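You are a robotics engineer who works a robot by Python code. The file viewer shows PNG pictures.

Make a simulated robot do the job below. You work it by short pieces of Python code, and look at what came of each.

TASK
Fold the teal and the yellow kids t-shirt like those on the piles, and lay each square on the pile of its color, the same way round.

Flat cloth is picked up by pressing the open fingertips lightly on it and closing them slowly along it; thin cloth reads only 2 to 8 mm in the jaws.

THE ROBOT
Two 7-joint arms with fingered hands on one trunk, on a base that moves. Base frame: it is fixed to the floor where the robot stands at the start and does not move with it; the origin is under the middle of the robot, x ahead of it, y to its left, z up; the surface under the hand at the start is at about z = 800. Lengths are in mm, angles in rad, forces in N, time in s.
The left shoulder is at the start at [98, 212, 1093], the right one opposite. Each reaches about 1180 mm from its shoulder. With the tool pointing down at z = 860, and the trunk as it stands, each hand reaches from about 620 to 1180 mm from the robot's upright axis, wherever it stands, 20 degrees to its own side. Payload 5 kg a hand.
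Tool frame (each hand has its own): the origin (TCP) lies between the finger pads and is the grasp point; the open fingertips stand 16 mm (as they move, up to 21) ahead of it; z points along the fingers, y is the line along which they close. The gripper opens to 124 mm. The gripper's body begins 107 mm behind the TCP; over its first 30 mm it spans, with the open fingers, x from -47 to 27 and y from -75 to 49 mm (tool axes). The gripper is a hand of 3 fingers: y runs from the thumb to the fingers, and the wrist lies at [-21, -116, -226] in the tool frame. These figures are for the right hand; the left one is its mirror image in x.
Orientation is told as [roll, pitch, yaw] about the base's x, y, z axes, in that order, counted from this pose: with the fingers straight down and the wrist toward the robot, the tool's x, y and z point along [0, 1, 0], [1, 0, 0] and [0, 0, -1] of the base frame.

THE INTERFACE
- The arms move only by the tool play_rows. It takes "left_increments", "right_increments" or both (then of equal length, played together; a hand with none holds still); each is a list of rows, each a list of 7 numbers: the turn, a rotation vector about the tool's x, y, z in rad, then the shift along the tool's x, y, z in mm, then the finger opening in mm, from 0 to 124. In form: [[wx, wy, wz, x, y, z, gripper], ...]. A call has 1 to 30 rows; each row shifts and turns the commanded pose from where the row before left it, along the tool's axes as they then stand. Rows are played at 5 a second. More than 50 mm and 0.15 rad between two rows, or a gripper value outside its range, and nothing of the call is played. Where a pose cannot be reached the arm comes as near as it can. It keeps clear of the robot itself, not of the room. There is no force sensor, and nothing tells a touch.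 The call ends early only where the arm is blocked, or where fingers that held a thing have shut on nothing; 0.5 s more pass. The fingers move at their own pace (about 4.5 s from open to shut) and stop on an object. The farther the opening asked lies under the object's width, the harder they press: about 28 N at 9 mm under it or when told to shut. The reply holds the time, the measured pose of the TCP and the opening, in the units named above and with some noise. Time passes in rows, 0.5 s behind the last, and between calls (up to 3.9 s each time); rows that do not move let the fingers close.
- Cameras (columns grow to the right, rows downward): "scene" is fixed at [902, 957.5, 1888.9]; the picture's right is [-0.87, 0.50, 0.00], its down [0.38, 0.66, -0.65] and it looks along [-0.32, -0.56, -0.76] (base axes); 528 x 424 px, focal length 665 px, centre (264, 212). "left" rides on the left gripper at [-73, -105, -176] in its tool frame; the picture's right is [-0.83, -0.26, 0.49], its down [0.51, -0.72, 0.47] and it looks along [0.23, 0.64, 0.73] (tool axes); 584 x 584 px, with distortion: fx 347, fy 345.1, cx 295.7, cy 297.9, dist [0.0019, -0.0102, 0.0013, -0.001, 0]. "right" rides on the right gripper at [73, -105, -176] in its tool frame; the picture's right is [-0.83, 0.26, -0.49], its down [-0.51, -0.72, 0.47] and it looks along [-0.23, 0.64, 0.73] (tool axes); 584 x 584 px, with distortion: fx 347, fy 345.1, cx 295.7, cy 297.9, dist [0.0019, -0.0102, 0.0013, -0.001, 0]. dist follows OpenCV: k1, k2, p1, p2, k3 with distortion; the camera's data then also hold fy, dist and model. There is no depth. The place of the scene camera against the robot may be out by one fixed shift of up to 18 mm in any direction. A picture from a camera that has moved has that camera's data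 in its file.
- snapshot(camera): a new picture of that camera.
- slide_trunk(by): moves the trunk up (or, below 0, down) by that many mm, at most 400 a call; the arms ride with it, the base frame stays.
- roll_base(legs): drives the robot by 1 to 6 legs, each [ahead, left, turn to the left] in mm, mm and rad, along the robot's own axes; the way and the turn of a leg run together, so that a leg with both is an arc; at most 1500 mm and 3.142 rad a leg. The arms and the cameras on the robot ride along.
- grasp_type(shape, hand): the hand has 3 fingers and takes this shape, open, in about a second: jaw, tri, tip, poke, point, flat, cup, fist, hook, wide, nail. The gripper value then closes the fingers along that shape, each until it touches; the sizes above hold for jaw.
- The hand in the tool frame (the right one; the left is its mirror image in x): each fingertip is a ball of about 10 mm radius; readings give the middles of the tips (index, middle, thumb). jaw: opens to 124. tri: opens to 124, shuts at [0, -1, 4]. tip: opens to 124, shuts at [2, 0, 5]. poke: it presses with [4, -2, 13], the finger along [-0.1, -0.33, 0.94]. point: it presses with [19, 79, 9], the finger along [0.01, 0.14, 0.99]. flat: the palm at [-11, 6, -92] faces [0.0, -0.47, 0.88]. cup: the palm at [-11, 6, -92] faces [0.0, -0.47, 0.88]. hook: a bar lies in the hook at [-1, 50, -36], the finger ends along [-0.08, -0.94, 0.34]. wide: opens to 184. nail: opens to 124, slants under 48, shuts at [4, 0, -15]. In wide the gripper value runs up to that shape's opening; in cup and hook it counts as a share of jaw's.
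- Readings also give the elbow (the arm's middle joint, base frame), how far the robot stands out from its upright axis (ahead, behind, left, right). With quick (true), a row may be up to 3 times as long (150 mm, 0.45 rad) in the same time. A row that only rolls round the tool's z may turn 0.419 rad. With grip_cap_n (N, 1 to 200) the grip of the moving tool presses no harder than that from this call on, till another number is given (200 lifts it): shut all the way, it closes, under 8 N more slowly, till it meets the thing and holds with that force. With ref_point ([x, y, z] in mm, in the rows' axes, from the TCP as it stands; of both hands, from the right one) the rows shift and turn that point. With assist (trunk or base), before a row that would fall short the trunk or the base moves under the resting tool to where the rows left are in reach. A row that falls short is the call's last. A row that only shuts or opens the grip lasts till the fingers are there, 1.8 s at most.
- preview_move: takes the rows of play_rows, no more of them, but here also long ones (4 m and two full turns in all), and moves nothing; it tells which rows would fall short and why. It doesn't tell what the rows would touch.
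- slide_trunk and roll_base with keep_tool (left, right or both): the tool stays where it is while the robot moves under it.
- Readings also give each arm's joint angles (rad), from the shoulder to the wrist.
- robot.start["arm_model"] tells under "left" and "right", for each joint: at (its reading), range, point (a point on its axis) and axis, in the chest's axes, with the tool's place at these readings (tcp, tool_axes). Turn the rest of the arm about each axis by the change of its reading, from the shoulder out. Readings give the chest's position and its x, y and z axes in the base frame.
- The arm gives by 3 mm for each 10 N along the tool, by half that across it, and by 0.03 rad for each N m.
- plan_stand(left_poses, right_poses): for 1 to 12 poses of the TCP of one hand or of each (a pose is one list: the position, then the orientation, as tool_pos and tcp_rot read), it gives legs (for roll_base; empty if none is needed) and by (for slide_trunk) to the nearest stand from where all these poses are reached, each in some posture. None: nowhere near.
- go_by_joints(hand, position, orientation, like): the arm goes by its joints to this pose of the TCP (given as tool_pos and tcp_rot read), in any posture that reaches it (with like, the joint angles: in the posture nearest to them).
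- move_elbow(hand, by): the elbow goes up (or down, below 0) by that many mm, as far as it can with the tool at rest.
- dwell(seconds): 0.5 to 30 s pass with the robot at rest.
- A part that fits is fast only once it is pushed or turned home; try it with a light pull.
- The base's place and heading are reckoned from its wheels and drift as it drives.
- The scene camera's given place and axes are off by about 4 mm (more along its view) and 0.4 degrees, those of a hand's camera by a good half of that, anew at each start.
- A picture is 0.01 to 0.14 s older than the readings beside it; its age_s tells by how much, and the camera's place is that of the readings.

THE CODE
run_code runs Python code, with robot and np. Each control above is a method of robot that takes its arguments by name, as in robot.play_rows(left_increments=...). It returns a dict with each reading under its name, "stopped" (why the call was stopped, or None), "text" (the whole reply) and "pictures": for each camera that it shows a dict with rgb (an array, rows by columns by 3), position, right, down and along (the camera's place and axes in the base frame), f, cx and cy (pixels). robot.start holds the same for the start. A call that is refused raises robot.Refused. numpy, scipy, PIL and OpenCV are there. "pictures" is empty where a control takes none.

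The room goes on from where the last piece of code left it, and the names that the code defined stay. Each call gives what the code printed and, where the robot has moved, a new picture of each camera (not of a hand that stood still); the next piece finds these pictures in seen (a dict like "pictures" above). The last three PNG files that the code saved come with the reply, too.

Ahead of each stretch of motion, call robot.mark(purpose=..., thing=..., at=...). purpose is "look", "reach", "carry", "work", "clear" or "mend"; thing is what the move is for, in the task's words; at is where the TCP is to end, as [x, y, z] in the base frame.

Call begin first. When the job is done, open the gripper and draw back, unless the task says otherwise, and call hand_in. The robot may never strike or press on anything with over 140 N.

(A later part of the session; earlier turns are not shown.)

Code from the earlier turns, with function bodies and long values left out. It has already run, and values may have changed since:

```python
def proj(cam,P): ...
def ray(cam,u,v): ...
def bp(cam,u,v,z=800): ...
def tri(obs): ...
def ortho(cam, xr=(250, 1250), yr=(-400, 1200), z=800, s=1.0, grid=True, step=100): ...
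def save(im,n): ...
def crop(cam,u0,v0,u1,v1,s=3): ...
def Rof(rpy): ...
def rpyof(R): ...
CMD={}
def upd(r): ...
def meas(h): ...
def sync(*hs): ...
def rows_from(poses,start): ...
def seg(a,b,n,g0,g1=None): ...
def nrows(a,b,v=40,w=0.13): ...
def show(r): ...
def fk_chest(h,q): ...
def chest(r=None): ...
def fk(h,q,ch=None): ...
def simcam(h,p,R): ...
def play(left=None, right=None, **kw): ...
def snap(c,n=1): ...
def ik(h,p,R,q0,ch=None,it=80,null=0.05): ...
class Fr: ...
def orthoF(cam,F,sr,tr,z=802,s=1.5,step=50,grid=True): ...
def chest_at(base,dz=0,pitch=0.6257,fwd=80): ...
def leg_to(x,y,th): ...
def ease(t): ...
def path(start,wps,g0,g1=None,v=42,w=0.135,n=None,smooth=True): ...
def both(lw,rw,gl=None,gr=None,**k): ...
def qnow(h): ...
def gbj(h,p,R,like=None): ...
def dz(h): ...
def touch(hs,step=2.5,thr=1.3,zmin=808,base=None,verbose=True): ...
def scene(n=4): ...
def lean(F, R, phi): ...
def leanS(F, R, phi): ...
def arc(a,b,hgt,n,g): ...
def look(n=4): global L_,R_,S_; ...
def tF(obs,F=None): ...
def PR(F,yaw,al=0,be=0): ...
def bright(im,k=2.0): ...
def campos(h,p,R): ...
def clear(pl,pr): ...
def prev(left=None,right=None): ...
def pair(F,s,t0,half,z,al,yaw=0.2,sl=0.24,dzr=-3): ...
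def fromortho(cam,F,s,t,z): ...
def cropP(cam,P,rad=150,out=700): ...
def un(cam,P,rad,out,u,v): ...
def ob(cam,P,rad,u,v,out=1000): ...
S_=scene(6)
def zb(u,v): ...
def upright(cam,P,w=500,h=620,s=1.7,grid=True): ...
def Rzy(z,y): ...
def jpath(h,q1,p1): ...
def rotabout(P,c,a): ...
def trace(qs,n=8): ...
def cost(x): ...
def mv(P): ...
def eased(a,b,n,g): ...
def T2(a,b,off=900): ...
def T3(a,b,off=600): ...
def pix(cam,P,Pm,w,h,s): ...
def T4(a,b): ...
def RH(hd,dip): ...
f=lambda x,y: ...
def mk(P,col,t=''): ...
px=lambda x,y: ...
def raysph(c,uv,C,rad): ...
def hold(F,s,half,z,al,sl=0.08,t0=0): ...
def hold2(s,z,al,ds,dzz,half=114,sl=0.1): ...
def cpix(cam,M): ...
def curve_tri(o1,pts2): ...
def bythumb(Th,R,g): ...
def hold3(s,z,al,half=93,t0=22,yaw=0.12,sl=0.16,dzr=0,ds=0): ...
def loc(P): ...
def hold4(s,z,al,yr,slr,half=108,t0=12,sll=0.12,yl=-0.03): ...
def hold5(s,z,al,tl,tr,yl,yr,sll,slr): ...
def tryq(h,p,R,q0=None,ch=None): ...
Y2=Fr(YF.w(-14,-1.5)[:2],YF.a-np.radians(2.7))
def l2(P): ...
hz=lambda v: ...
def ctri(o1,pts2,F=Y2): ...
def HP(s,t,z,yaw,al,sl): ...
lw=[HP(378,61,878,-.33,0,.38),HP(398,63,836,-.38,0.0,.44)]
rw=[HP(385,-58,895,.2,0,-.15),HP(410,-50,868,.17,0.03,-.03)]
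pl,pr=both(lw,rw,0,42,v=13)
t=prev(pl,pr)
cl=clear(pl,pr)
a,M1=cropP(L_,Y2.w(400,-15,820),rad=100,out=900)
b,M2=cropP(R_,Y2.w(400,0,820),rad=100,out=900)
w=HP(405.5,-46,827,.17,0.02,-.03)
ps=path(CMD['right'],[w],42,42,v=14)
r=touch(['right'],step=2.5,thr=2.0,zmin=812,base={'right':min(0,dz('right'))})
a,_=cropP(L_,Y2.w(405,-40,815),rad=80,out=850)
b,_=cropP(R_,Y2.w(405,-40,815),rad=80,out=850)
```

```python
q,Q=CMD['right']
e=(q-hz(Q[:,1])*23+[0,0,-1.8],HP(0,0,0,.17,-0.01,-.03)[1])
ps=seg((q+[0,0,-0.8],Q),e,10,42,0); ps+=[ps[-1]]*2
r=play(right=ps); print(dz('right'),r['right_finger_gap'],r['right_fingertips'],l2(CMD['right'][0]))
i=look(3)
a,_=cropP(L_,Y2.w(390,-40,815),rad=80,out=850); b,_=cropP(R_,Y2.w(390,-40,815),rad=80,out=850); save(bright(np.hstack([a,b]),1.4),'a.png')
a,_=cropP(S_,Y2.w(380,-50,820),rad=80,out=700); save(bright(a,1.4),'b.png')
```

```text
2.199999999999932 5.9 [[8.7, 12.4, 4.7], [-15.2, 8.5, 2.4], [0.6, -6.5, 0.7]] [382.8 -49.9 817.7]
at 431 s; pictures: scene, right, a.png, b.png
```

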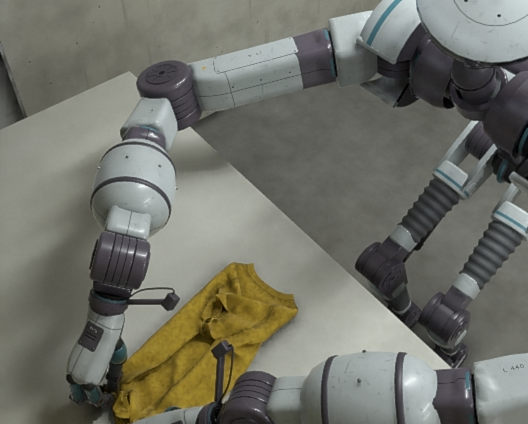

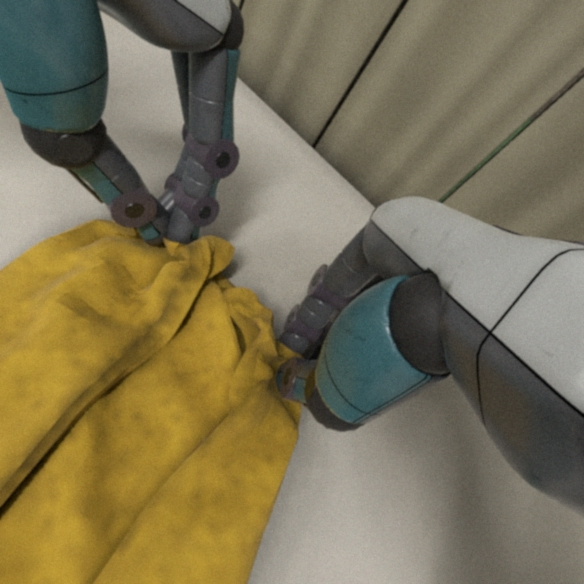

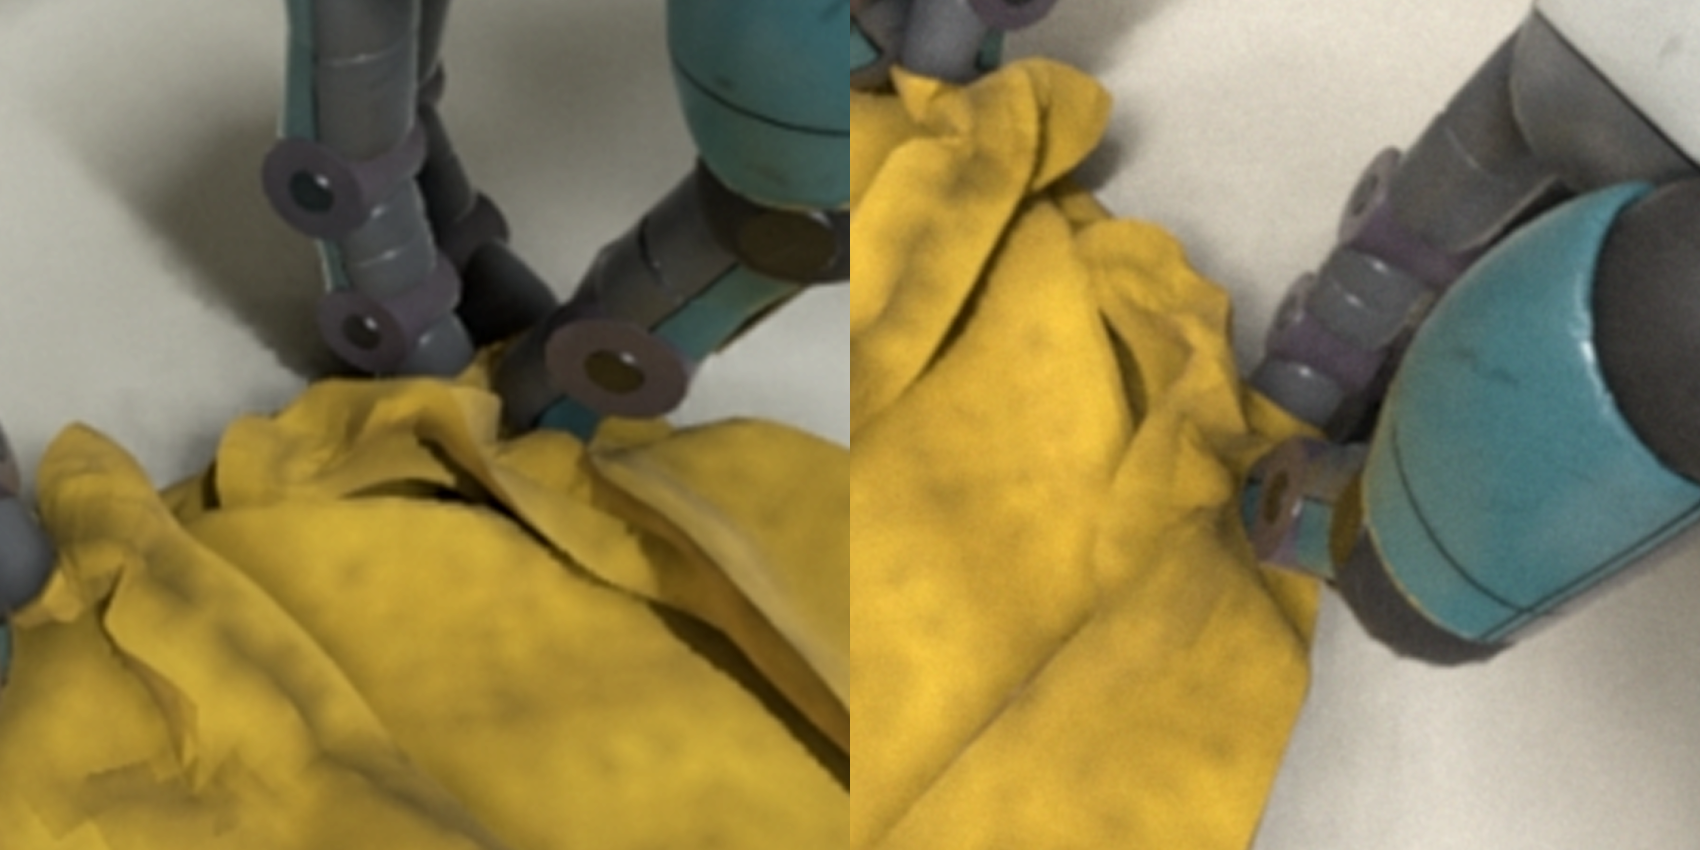

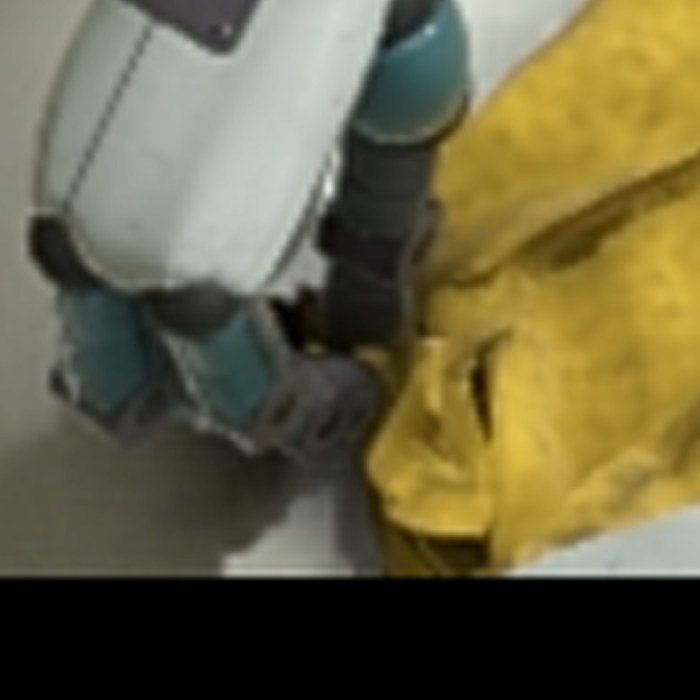

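```python
w=HP(386,-60,846,.36,0.0,-.4)
ps=path(CMD['right'],[HP(383,-51,828,.2,0,-.08),w],0,v=8,w=0.08)
print(len(ps),prev(right=ps))
robot.mark(purpose='mend',thing='yellow kids t-shirt',at=[float(x) for x in w[0]])
r=play(right=ps); print(r['right_finger_gap'],r['right_fingertips'],r['left_finger_gap'],r['stopped'])
i=look(4)
a,_=cropP(L_,Y2.w(390,-20,825),rad=100,out=850); b,_=cropP(R_,Y2.w(390,0,825),rad=100,out=850); save(bright(np.hstack([a,b]),1.4),'a.png')
save(orthoF(S_,Y2,(-50,480),(-200,200),z=812,s=1.9),'b.png')
```

```text
6 every row is in reach
3.0 [[7.1, 11.6, 5.4], [-15.6, 7.1, 2.6], [0.6, -6.5, 0.7]] 1.1 None
at 433 s; pictures: scene, right, a.png, b.png
```

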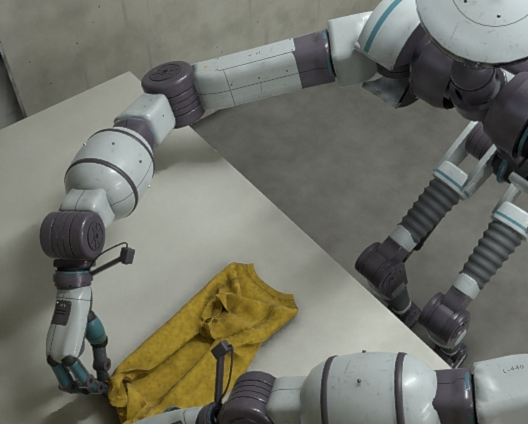

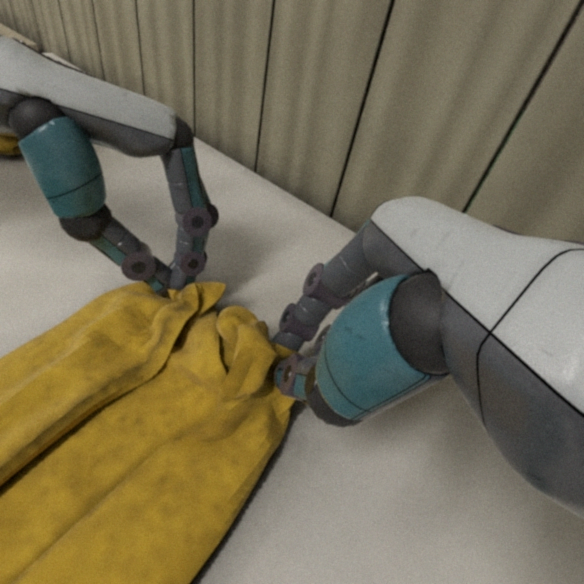

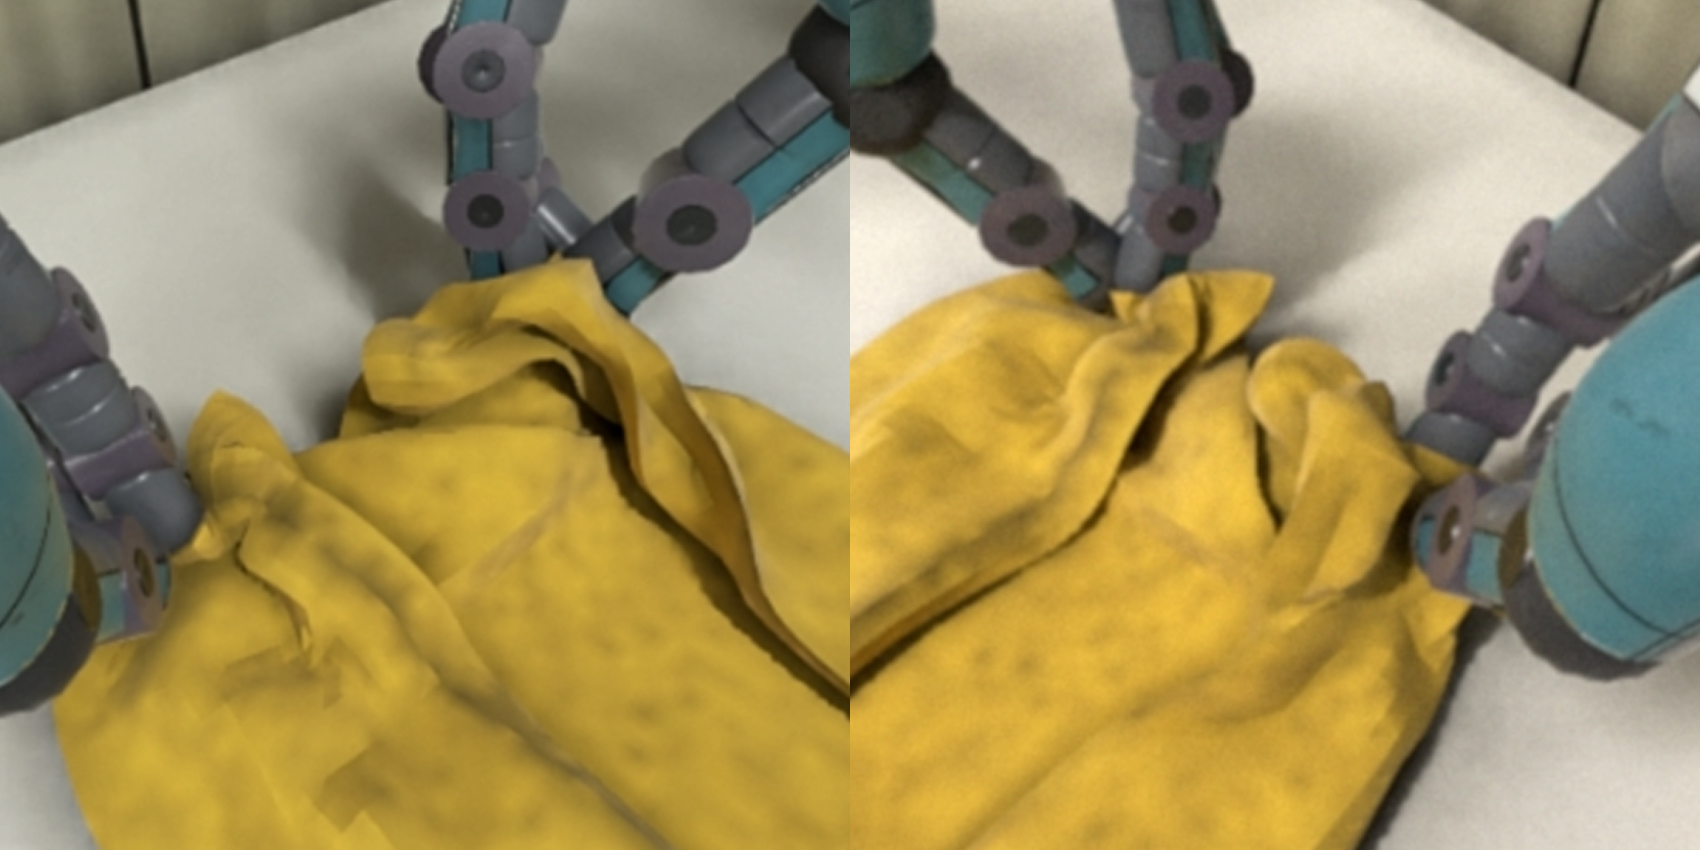

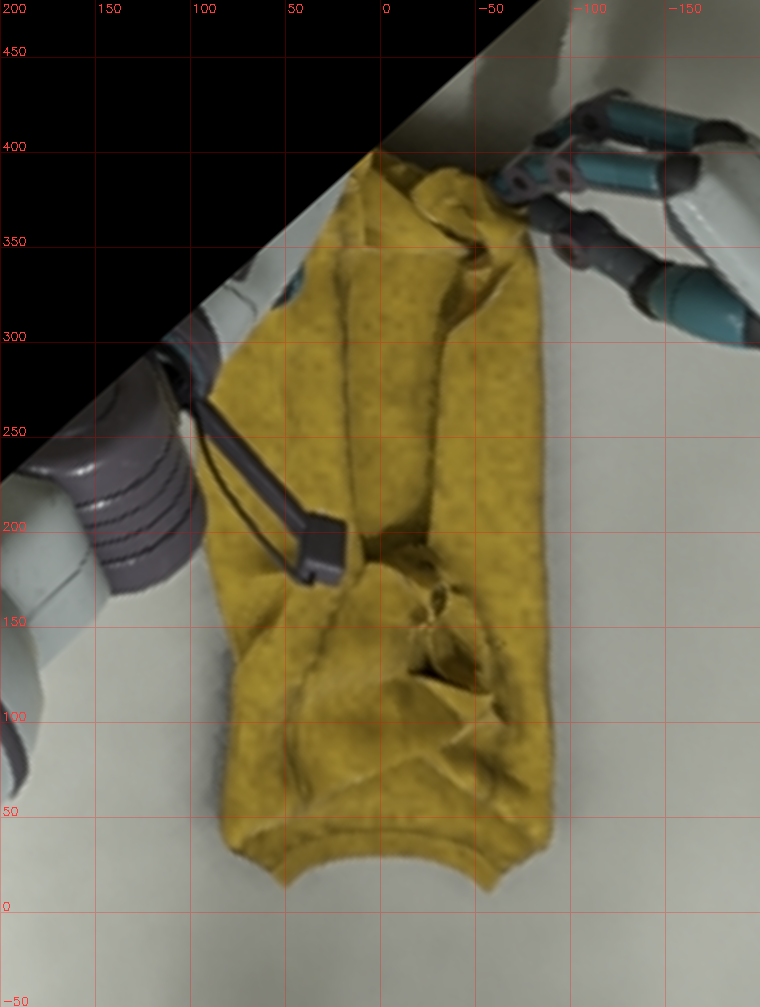

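```python
p,R=CMD['left']
op=[(p+[0,0,g*0.2],R,g) for g in [7,14,20]]
w=HP(408,62,872,-.17,0.02,.03)
ps=op+path(op[-1][:2],[(op[-1][0]-R[:,2]*22,R),w],20,42,v=14,w=0.1)
rs=seg(CMD['right'],HP(390,-61,836,.38,0.0,-.44),4,0)
print(len(ps),prev(ps,rs),clear(ps,rs))
robot.mark(purpose='mend',thing='yellow kids t-shirt',at=[float(x) for x in w[0]])
r=play(ps,rs); print(r['right_finger_gap'],r['left_finger_gap'],r['stopped'])
i=look(5)
a,M1=cropP(L_,Y2.w(400,40,820),rad=100,out=900); fl=cpix(L_,M1)
b,M2=cropP(R_,Y2.w(400,40,820),rad=100,out=900); fr=cpix(R_,M2)
save(bright(np.hstack([a,b]),1.5),'a.png')
save(np.hstack([bright(orthoF(c,Y2,(280,470),(-100,130),z=814,s=3.8,step=20),1.3) for c in (L_,R_)]),'b.png')
```

```text
10 every row is in reach 75
2.6 41.1 None
at 435 s; pictures: scene, right, left, a.png, b.png
```

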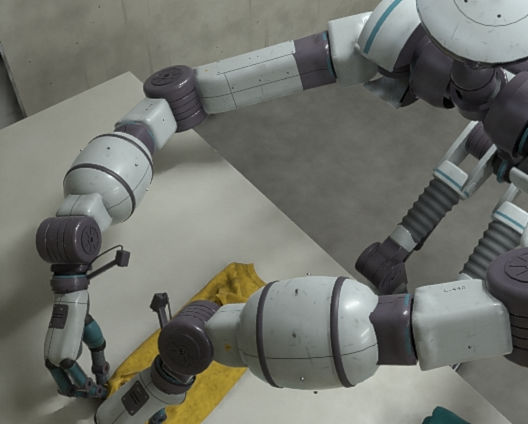

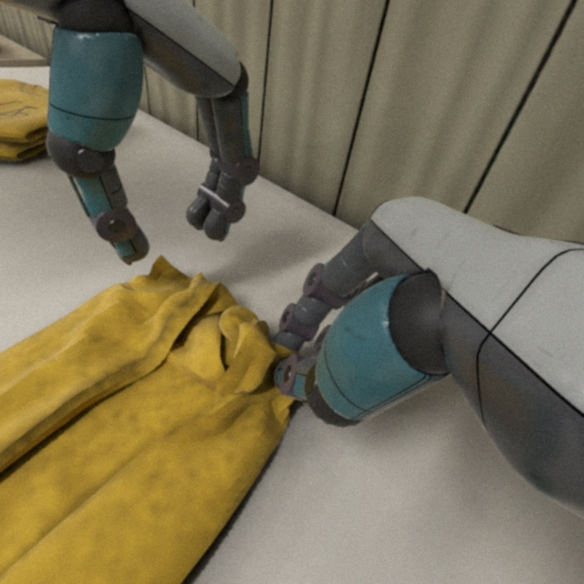

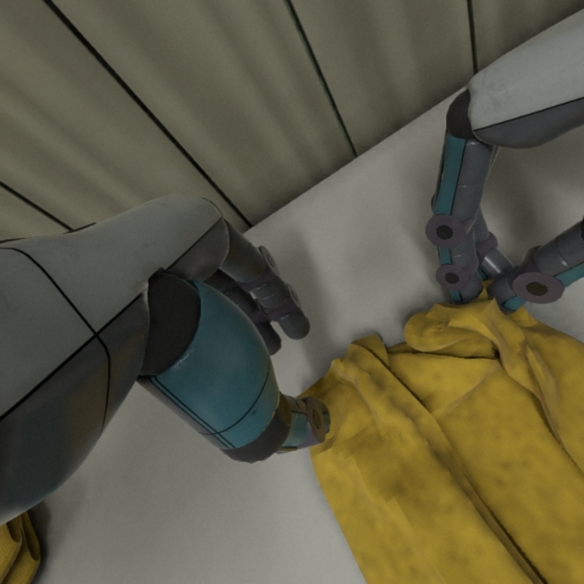

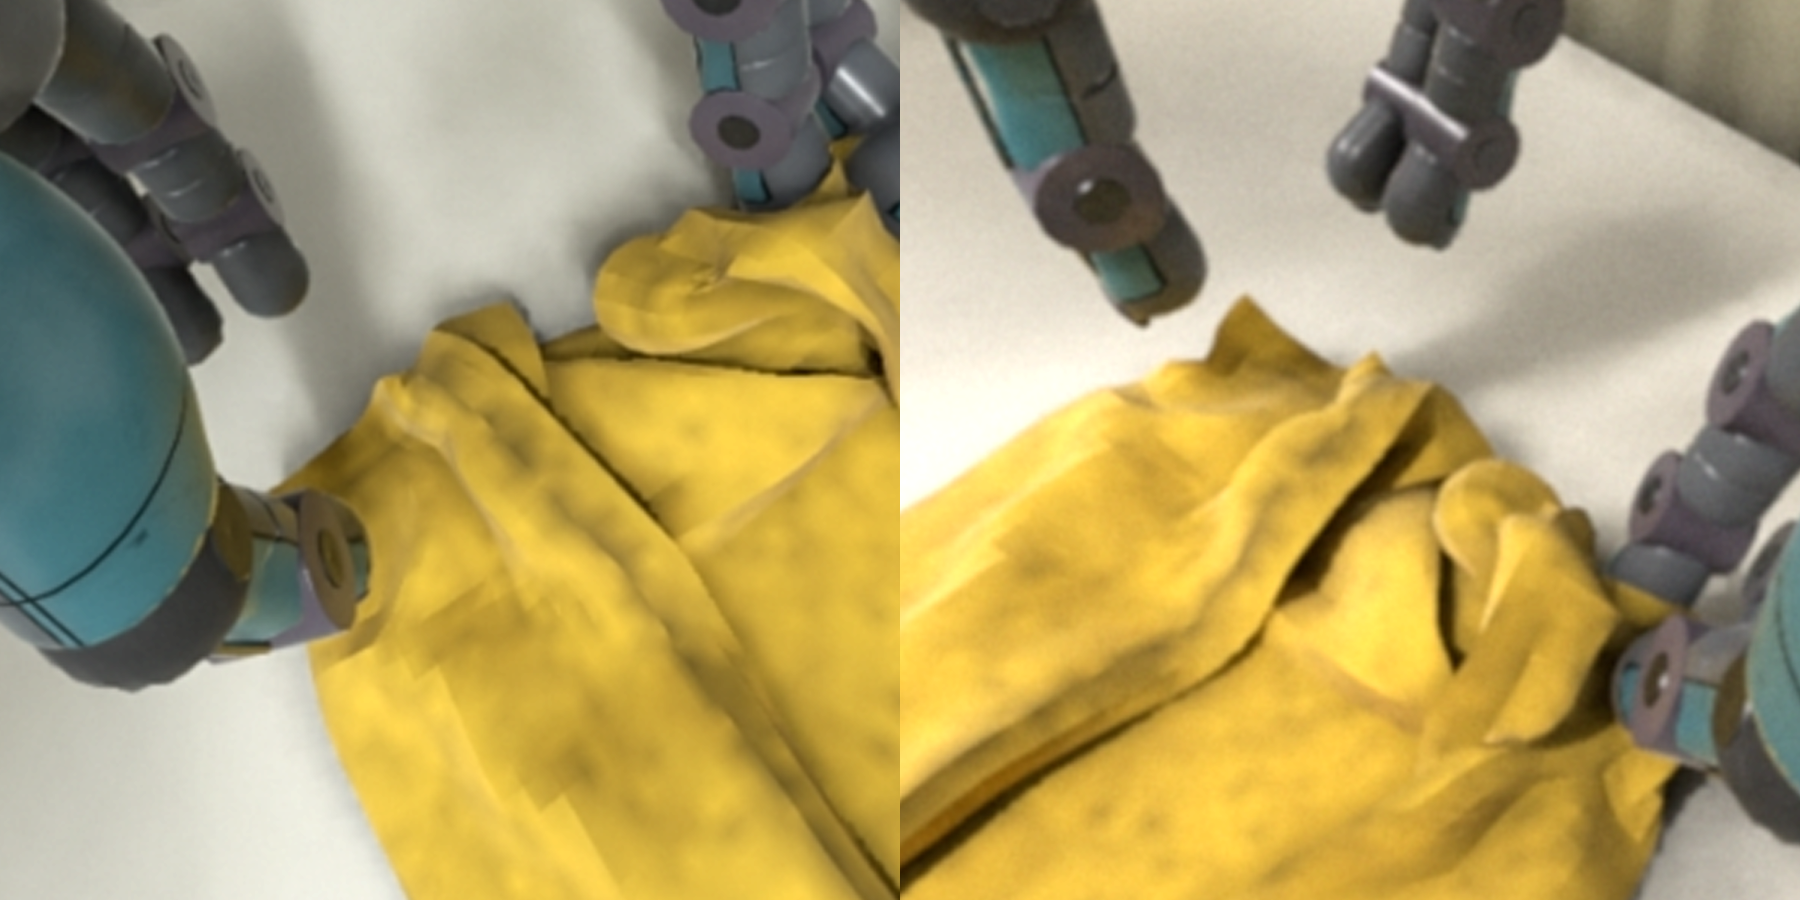

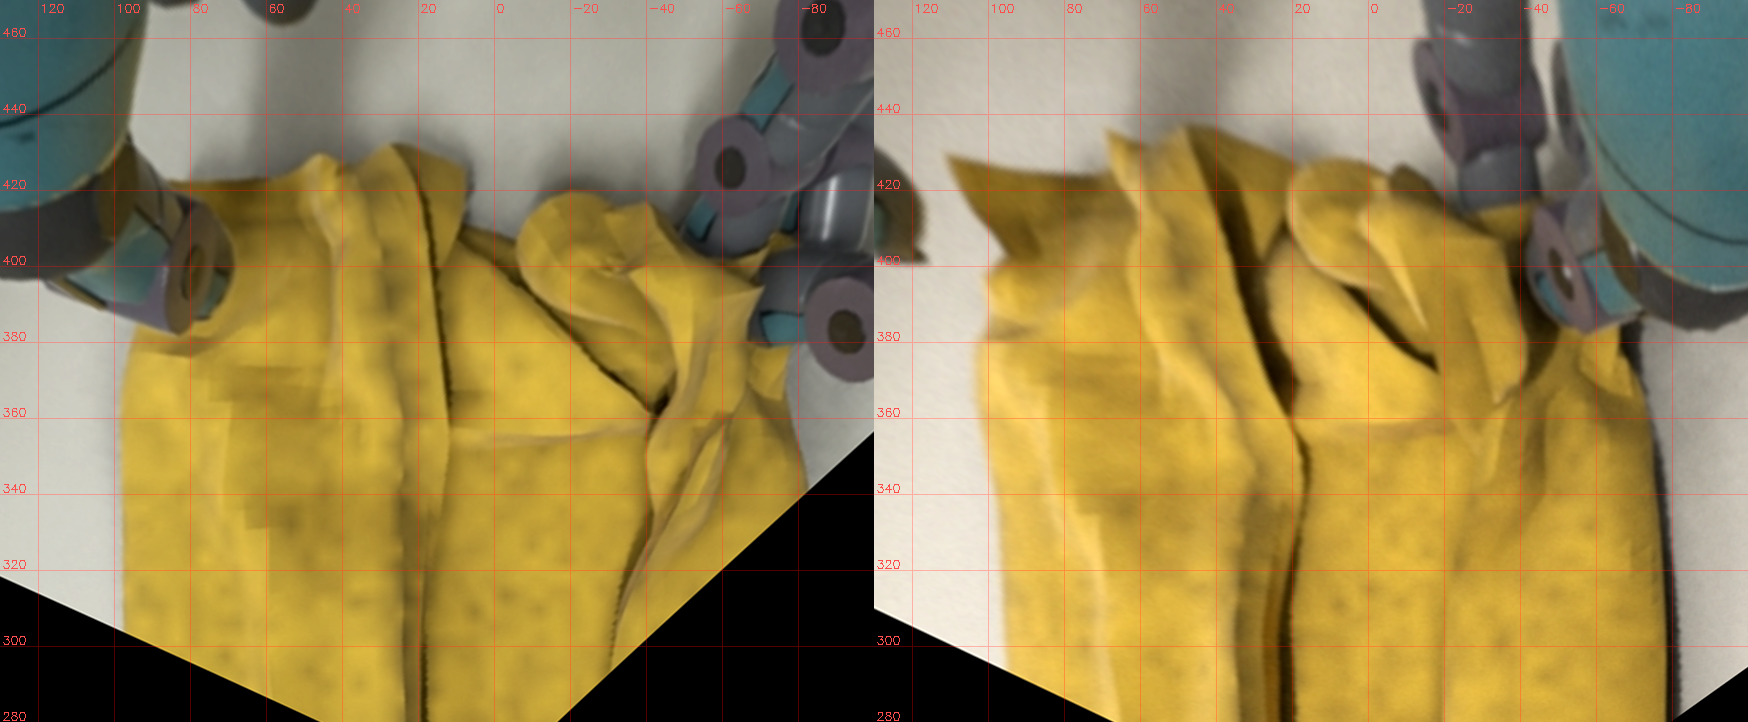

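```python
w=HP(397,62,830,-.17,0.03,.03)
ps=path(CMD['left'],[HP(402,62,850,-.17,0.03,.03),w],42,47,v=13)
print(clear(ps,[CMD['right']+(0,)]))
robot.mark(purpose='reach',thing='yellow kids t-shirt',at=[float(x) for x in w[0]])
r=play(left=ps); print(dz('left'),r['left_fingertips'])
r=touch(['left'],step=2.5,thr=2.0,zmin=815,base={'left':min(0,dz('left'))}); print(r['left_fingertips'])
i=look(3)
a,_=cropP(L_,Y2.w(400,55,815),rad=80,out=850); b,_=cropP(R_,Y2.w(400,55,815),rad=80,out=850); save(bright(np.hstack([a,b]),1.4),'a.png')
```

```text
72
1.0 [[-8.4, 32.5, 4.8], [16.0, 32.7, 5.4], [-0.4, -34.7, 3.3]]
[('left', np.float64(827.5), np.float64(0.5), 46.6, [-0.028, 0.02])]
[('left', np.float64(825.0), np.float64(1.1), 47.0, [-0.028, 0.02])]
[('left', np.float64(822.5), np.float64(2.6), 47.4, [-0.028, 0.02])]
[[-8.4, 32.5, 4.8], [16.0, 32.7, 5.4], [-0.4, -34.7, 3.3]]
at 439 s; pictures: scene, left, a.png
```

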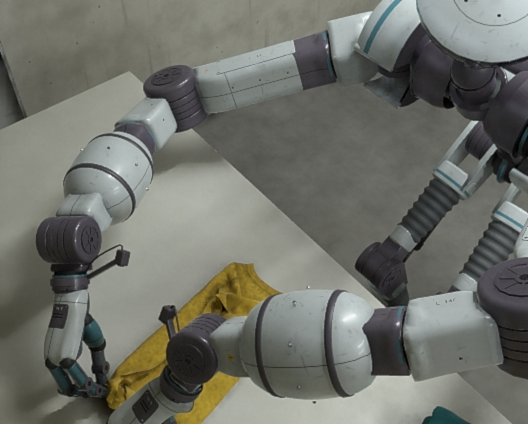

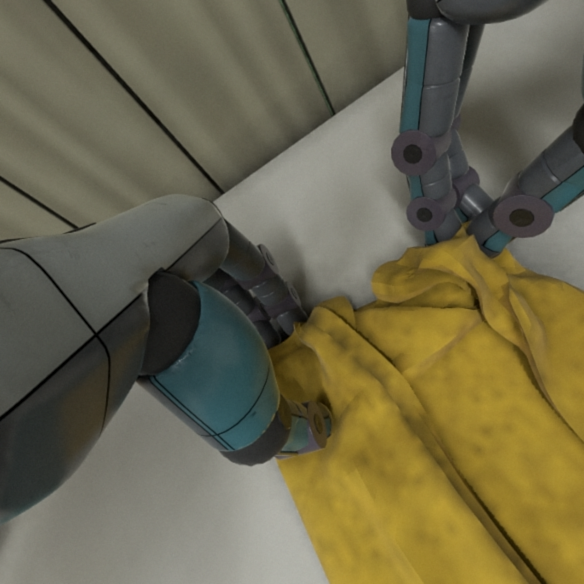

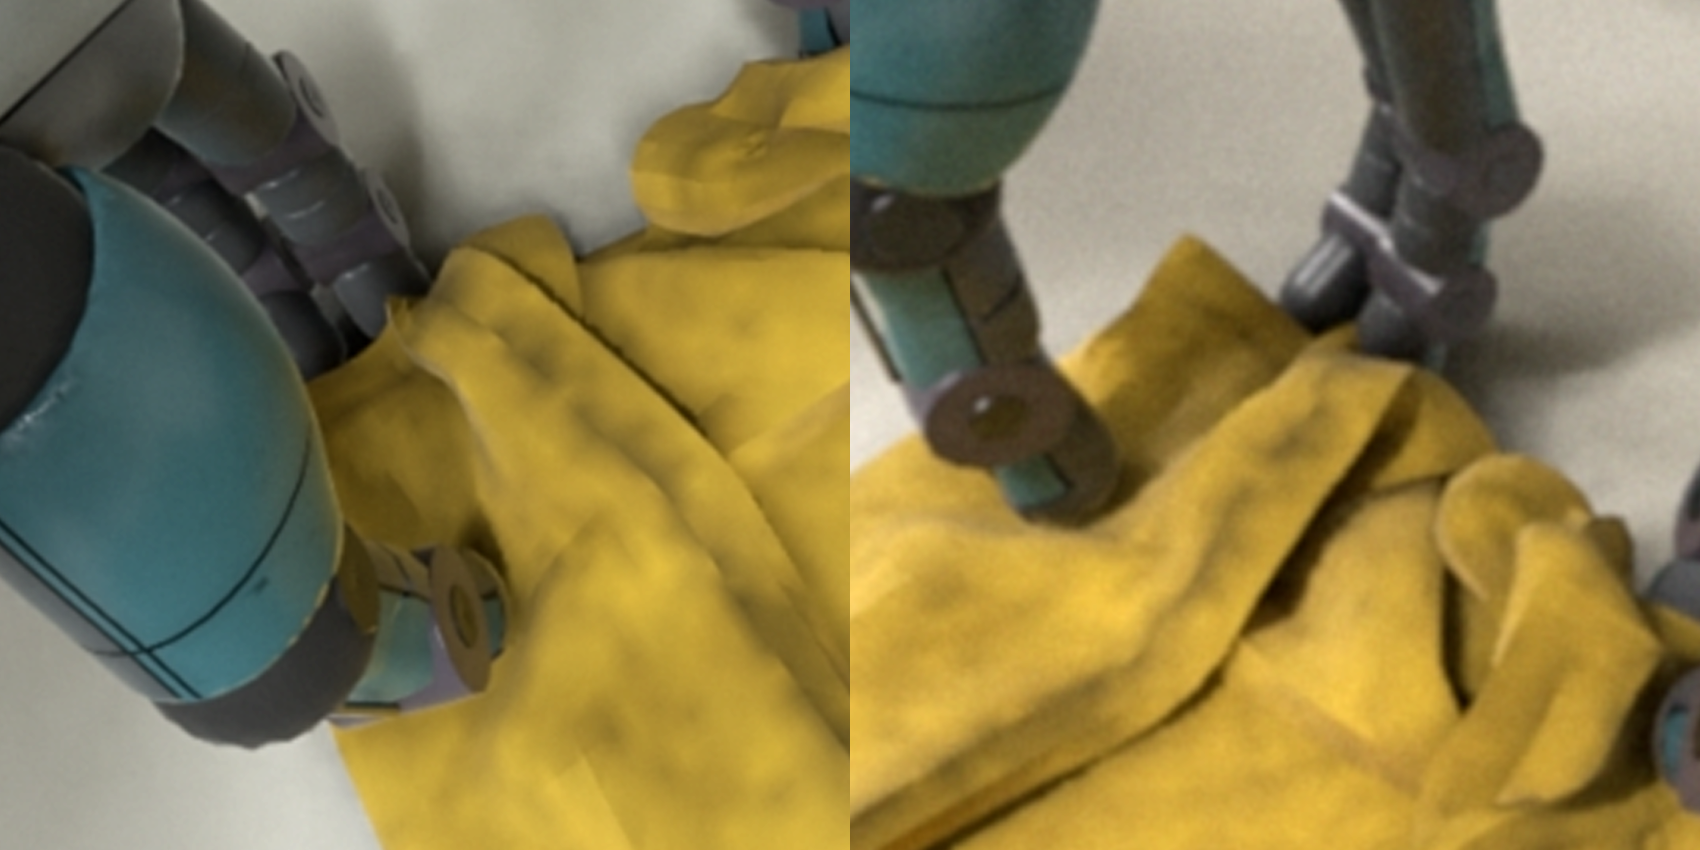

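```python
p,R=CMD['left']
s0=(p+[0,0,-1.2],HP(0,0,0,-.17,-0.01,.03)[1])
e=(p-hz(R[:,1])*26+[0,0,-2.0],HP(0,0,0,-.17,-0.04,.03)[1])
ps=[s0+(47,)]+seg(s0,e,11,47,0); ps+=[ps[-1]]*2
r=play(left=ps); print(dz('left'),r['left_finger_gap'],r['left_fingertips'],l2(CMD['left'][0]))
i=look(3)
a,_=cropP(L_,Y2.w(385,45,815),rad=80,out=850); b,_=cropP(R_,Y2.w(385,45,815),rad=80,out=850); save(bright(np.hstack([a,b]),1.4),'a.png')
```

```text
3.8999999999999773 8.5 [[-9.7, 15.1, 4.6], [14.9, 9.1, 2.4], [-2.6, -6.9, 1.2]] [371.4  66.4 820.5]
at 442 s; pictures: scene, left, a.png
```

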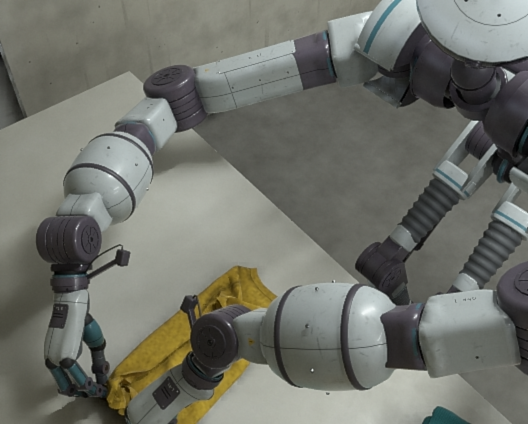

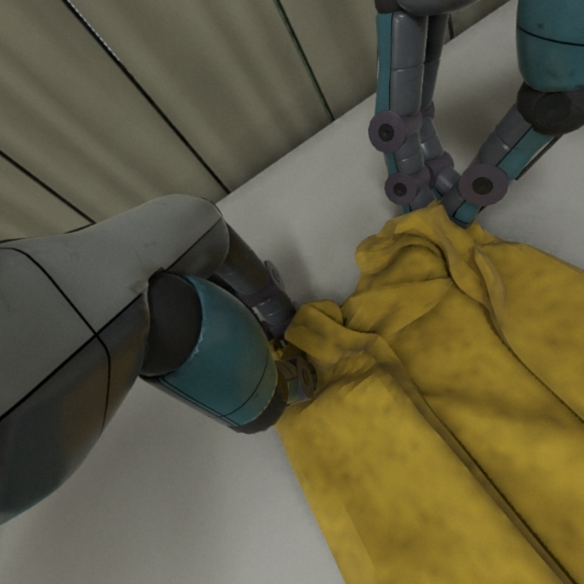

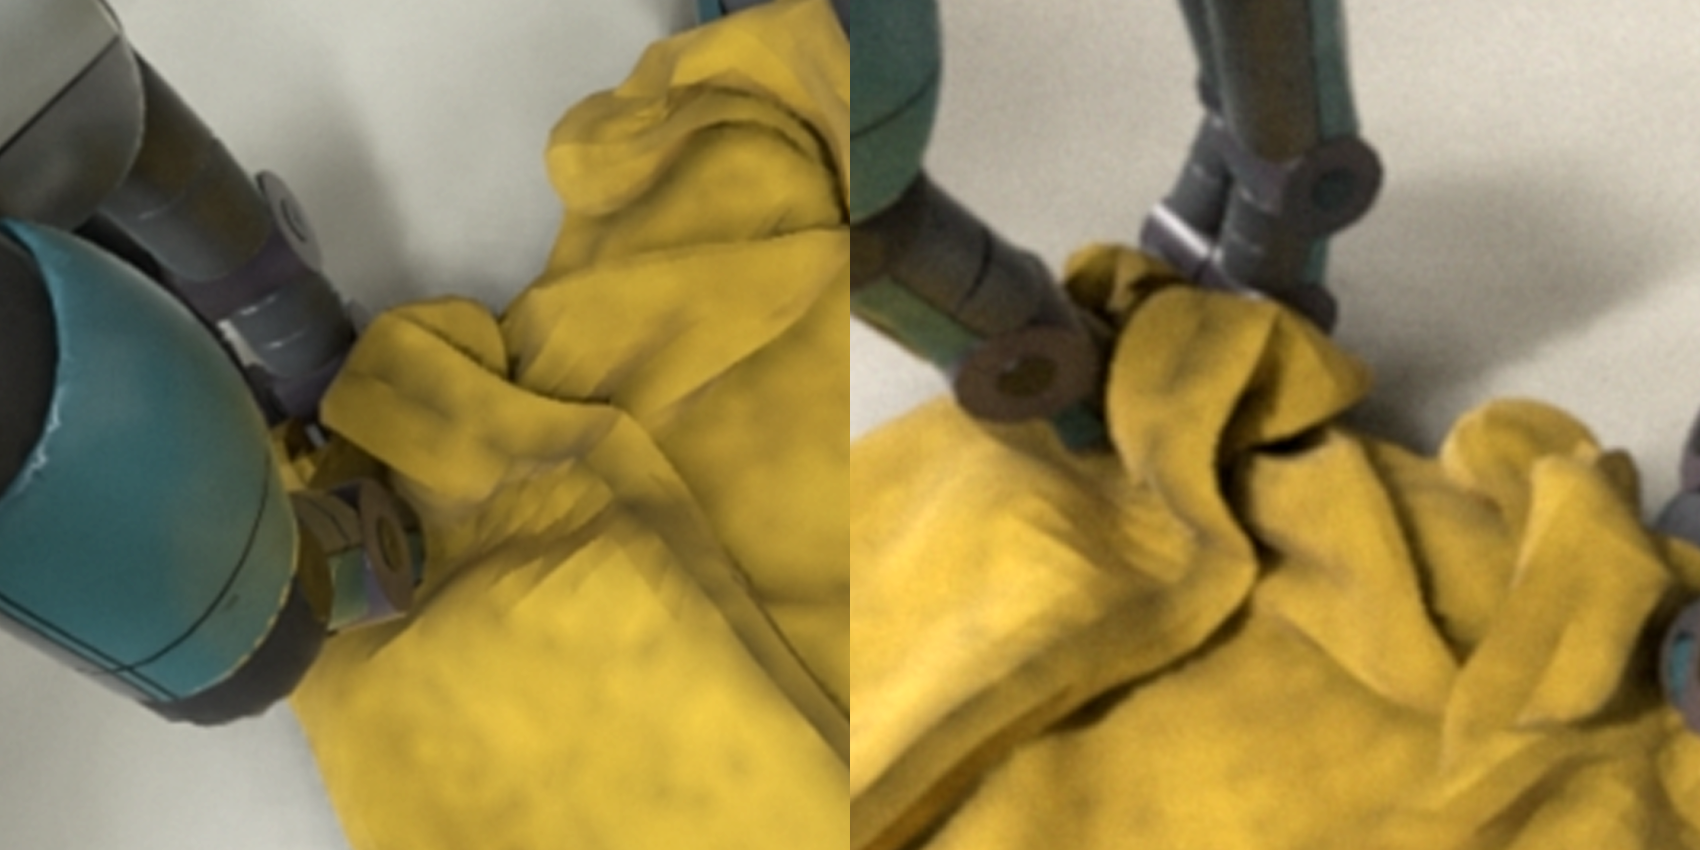

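```python
def ell(k,n,s0,s1,z0,z1,hgt):
    th=np.pi*k/n; f=(1-np.cos(th))/2; f=0.6*f+0.4*k/n
    return s0+(s1-s0)*f, z0+(z1-z0)*f+hgt*np.sin(th), f
n=20; pl=[];pr=[]
for k in range(1,n+1):
    u=min(1,k/5); u=ease(u)
    s,z,f=ell(k,n,371.4,97,824,846,100); al=-0.03-0.45*f
    pl.append(HP(s,66.4-11*f,z,-.17-.05*u,al,.03+.21*u)+(0,))
    s,z,f=ell(k,n,390,81,836,843,108); al=-0.45*f
    pr.append(HP(s,-61-11*f,z,.38-.16*u,al,-.44+.2*u)+(0,))
t=prev(pl,pr); cl=clear(pl,pr); print(t,cl)
if t.startswith('every') and cl>40:
    robot.mark(purpose='work',thing='yellow kids t-shirt',at=[float(x) for x in pl[-1][0]])
    r=play(pl[:13],pr[:13]); show(r)
    i=look(3)
    save(orthoF(S_,Y2,(-50,400),(-200,200),z=812,s=2),'a.png')
    save(np.hstack([bright(orthoF(c,Y2,(-20,340),(-160,160),z=814,s=2.6),1.3) for c in (L_,R_)]),'b.png')
```

```text
every row is in reach 63
t 445.4 stopped None base [-30.5, 293.8, 0.226] chest [52.4, 312.2, 1105.2]
left [669.7, 431.8, 928.4] [-0.258, -0.384, 0.19] gap 3.0 q [2.58, 0.654, -2.016, 2.272, 0.529, -1.138, 2.016] el [325.8, 866.0, 1228.9]
right [704.4, 308.5, 936.4] [0.246, -0.354, 0.457] gap 2.2 q [1.82, 1.138, -1.131, 2.255, 0.843, -0.929, 1.063] el [424.0, -251.0, 1024.1]
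at 445 s; pictures: scene, right, left, a.png, b.png
```

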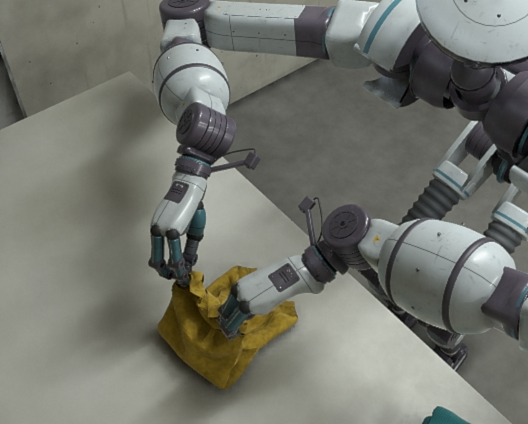

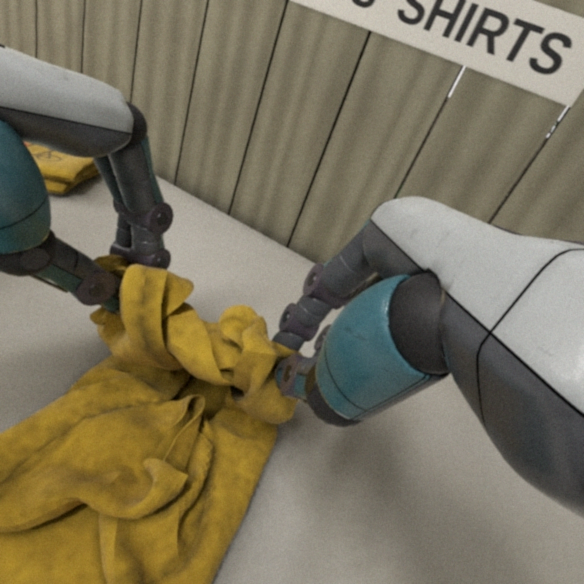

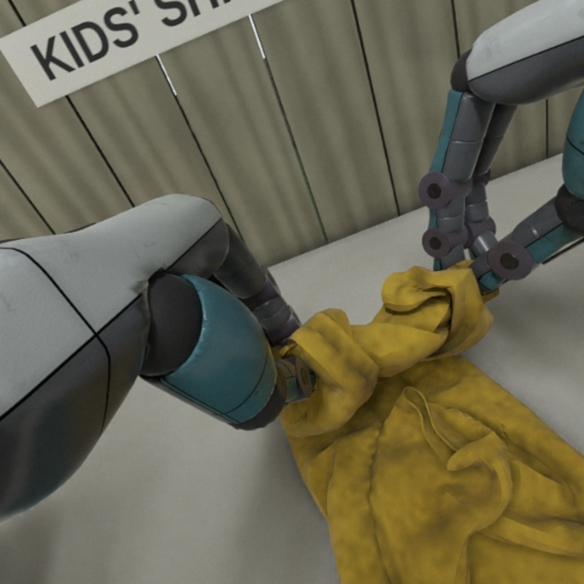

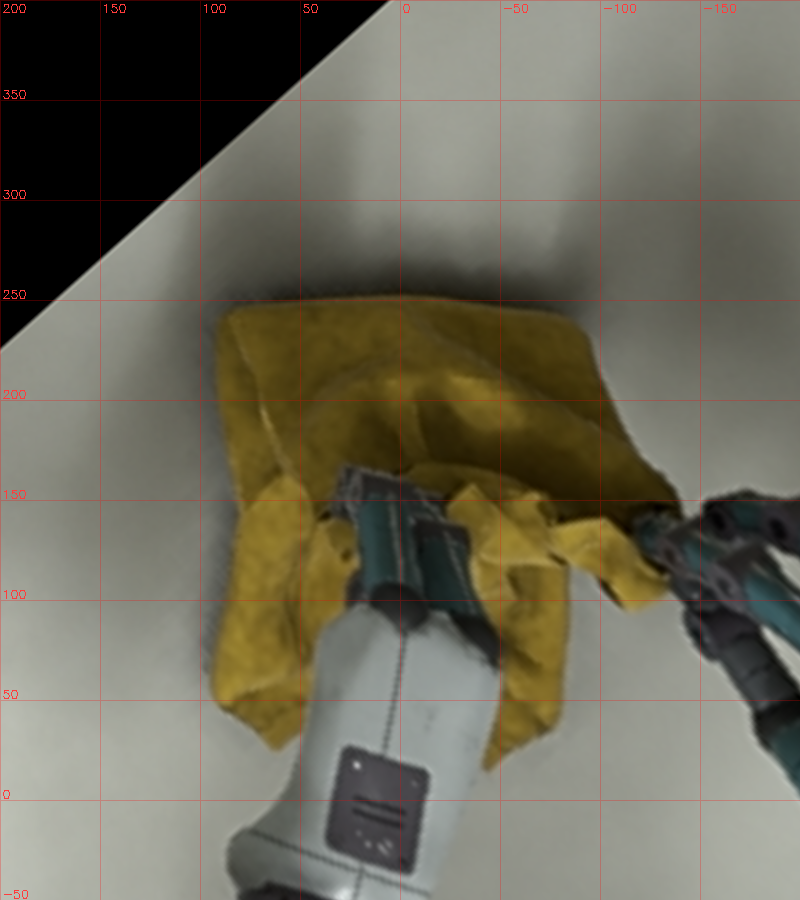

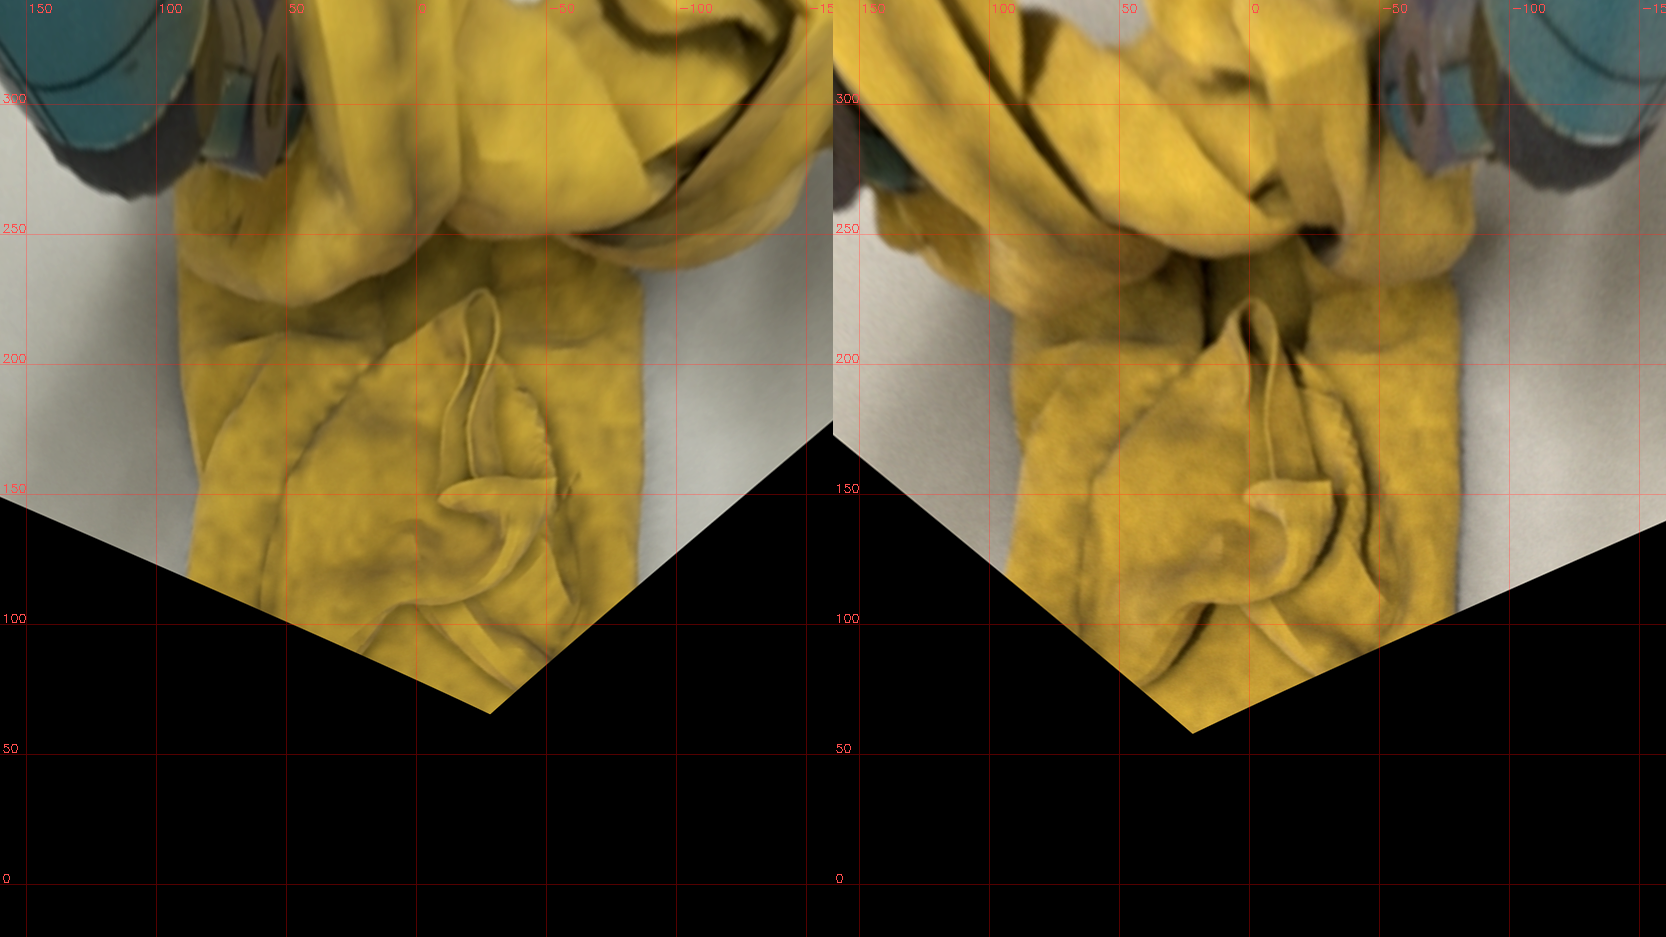

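```python
a=HP(100,64,849,-.22,-.5,.24); b=HP(84,-64,845,.22,-.48,-.24)
ma=HP(128,62,893,-.22,-.44,.24); mb=HP(114,-65,896,.22,-.42,-.24)
pl,pr=both([ma,a],[mb,b],v=16)
t=prev(pl,pr); cl=clear(pl,pr); print(len(pl),t,cl)
if t.startswith('every') and cl>40:
    r=play(pl,pr); show(r)
    i=look(4)
    save(bright(orthoF(S_,Y2,(-30,300),(-160,160),z=822,s=3),1.3),'a.png')
    a,_=cropP(L_,Y2.w(110,0,835),rad=120,out=850); b,_=cropP(R_,Y2.w(110,0,835),rad=120,out=850); save(bright(np.hstack([a,b]),1.4),'b.png')
```

```text
9 every row is in reach 63
t 447.7 stopped None base [-30.5, 293.7, 0.226] chest [51.9, 312.1, 1104.6]
left [591.6, 411.4, 849.4] [-0.276, -0.541, 0.232] gap 3.0 q [2.384, 0.585, -2.124, 2.454, 0.103, -1.501, 2.225] el [367.1, 847.1, 1152.0]
right [616.3, 284.0, 845.3] [0.272, -0.518, 0.412] gap 2.2 q [1.459, 1.29, -1.141, 2.485, 0.175, -0.803, 1.466] el [346.1, -300.1, 993.0]
at 450 s; pictures: scene, right, left, a.png, b.png
```

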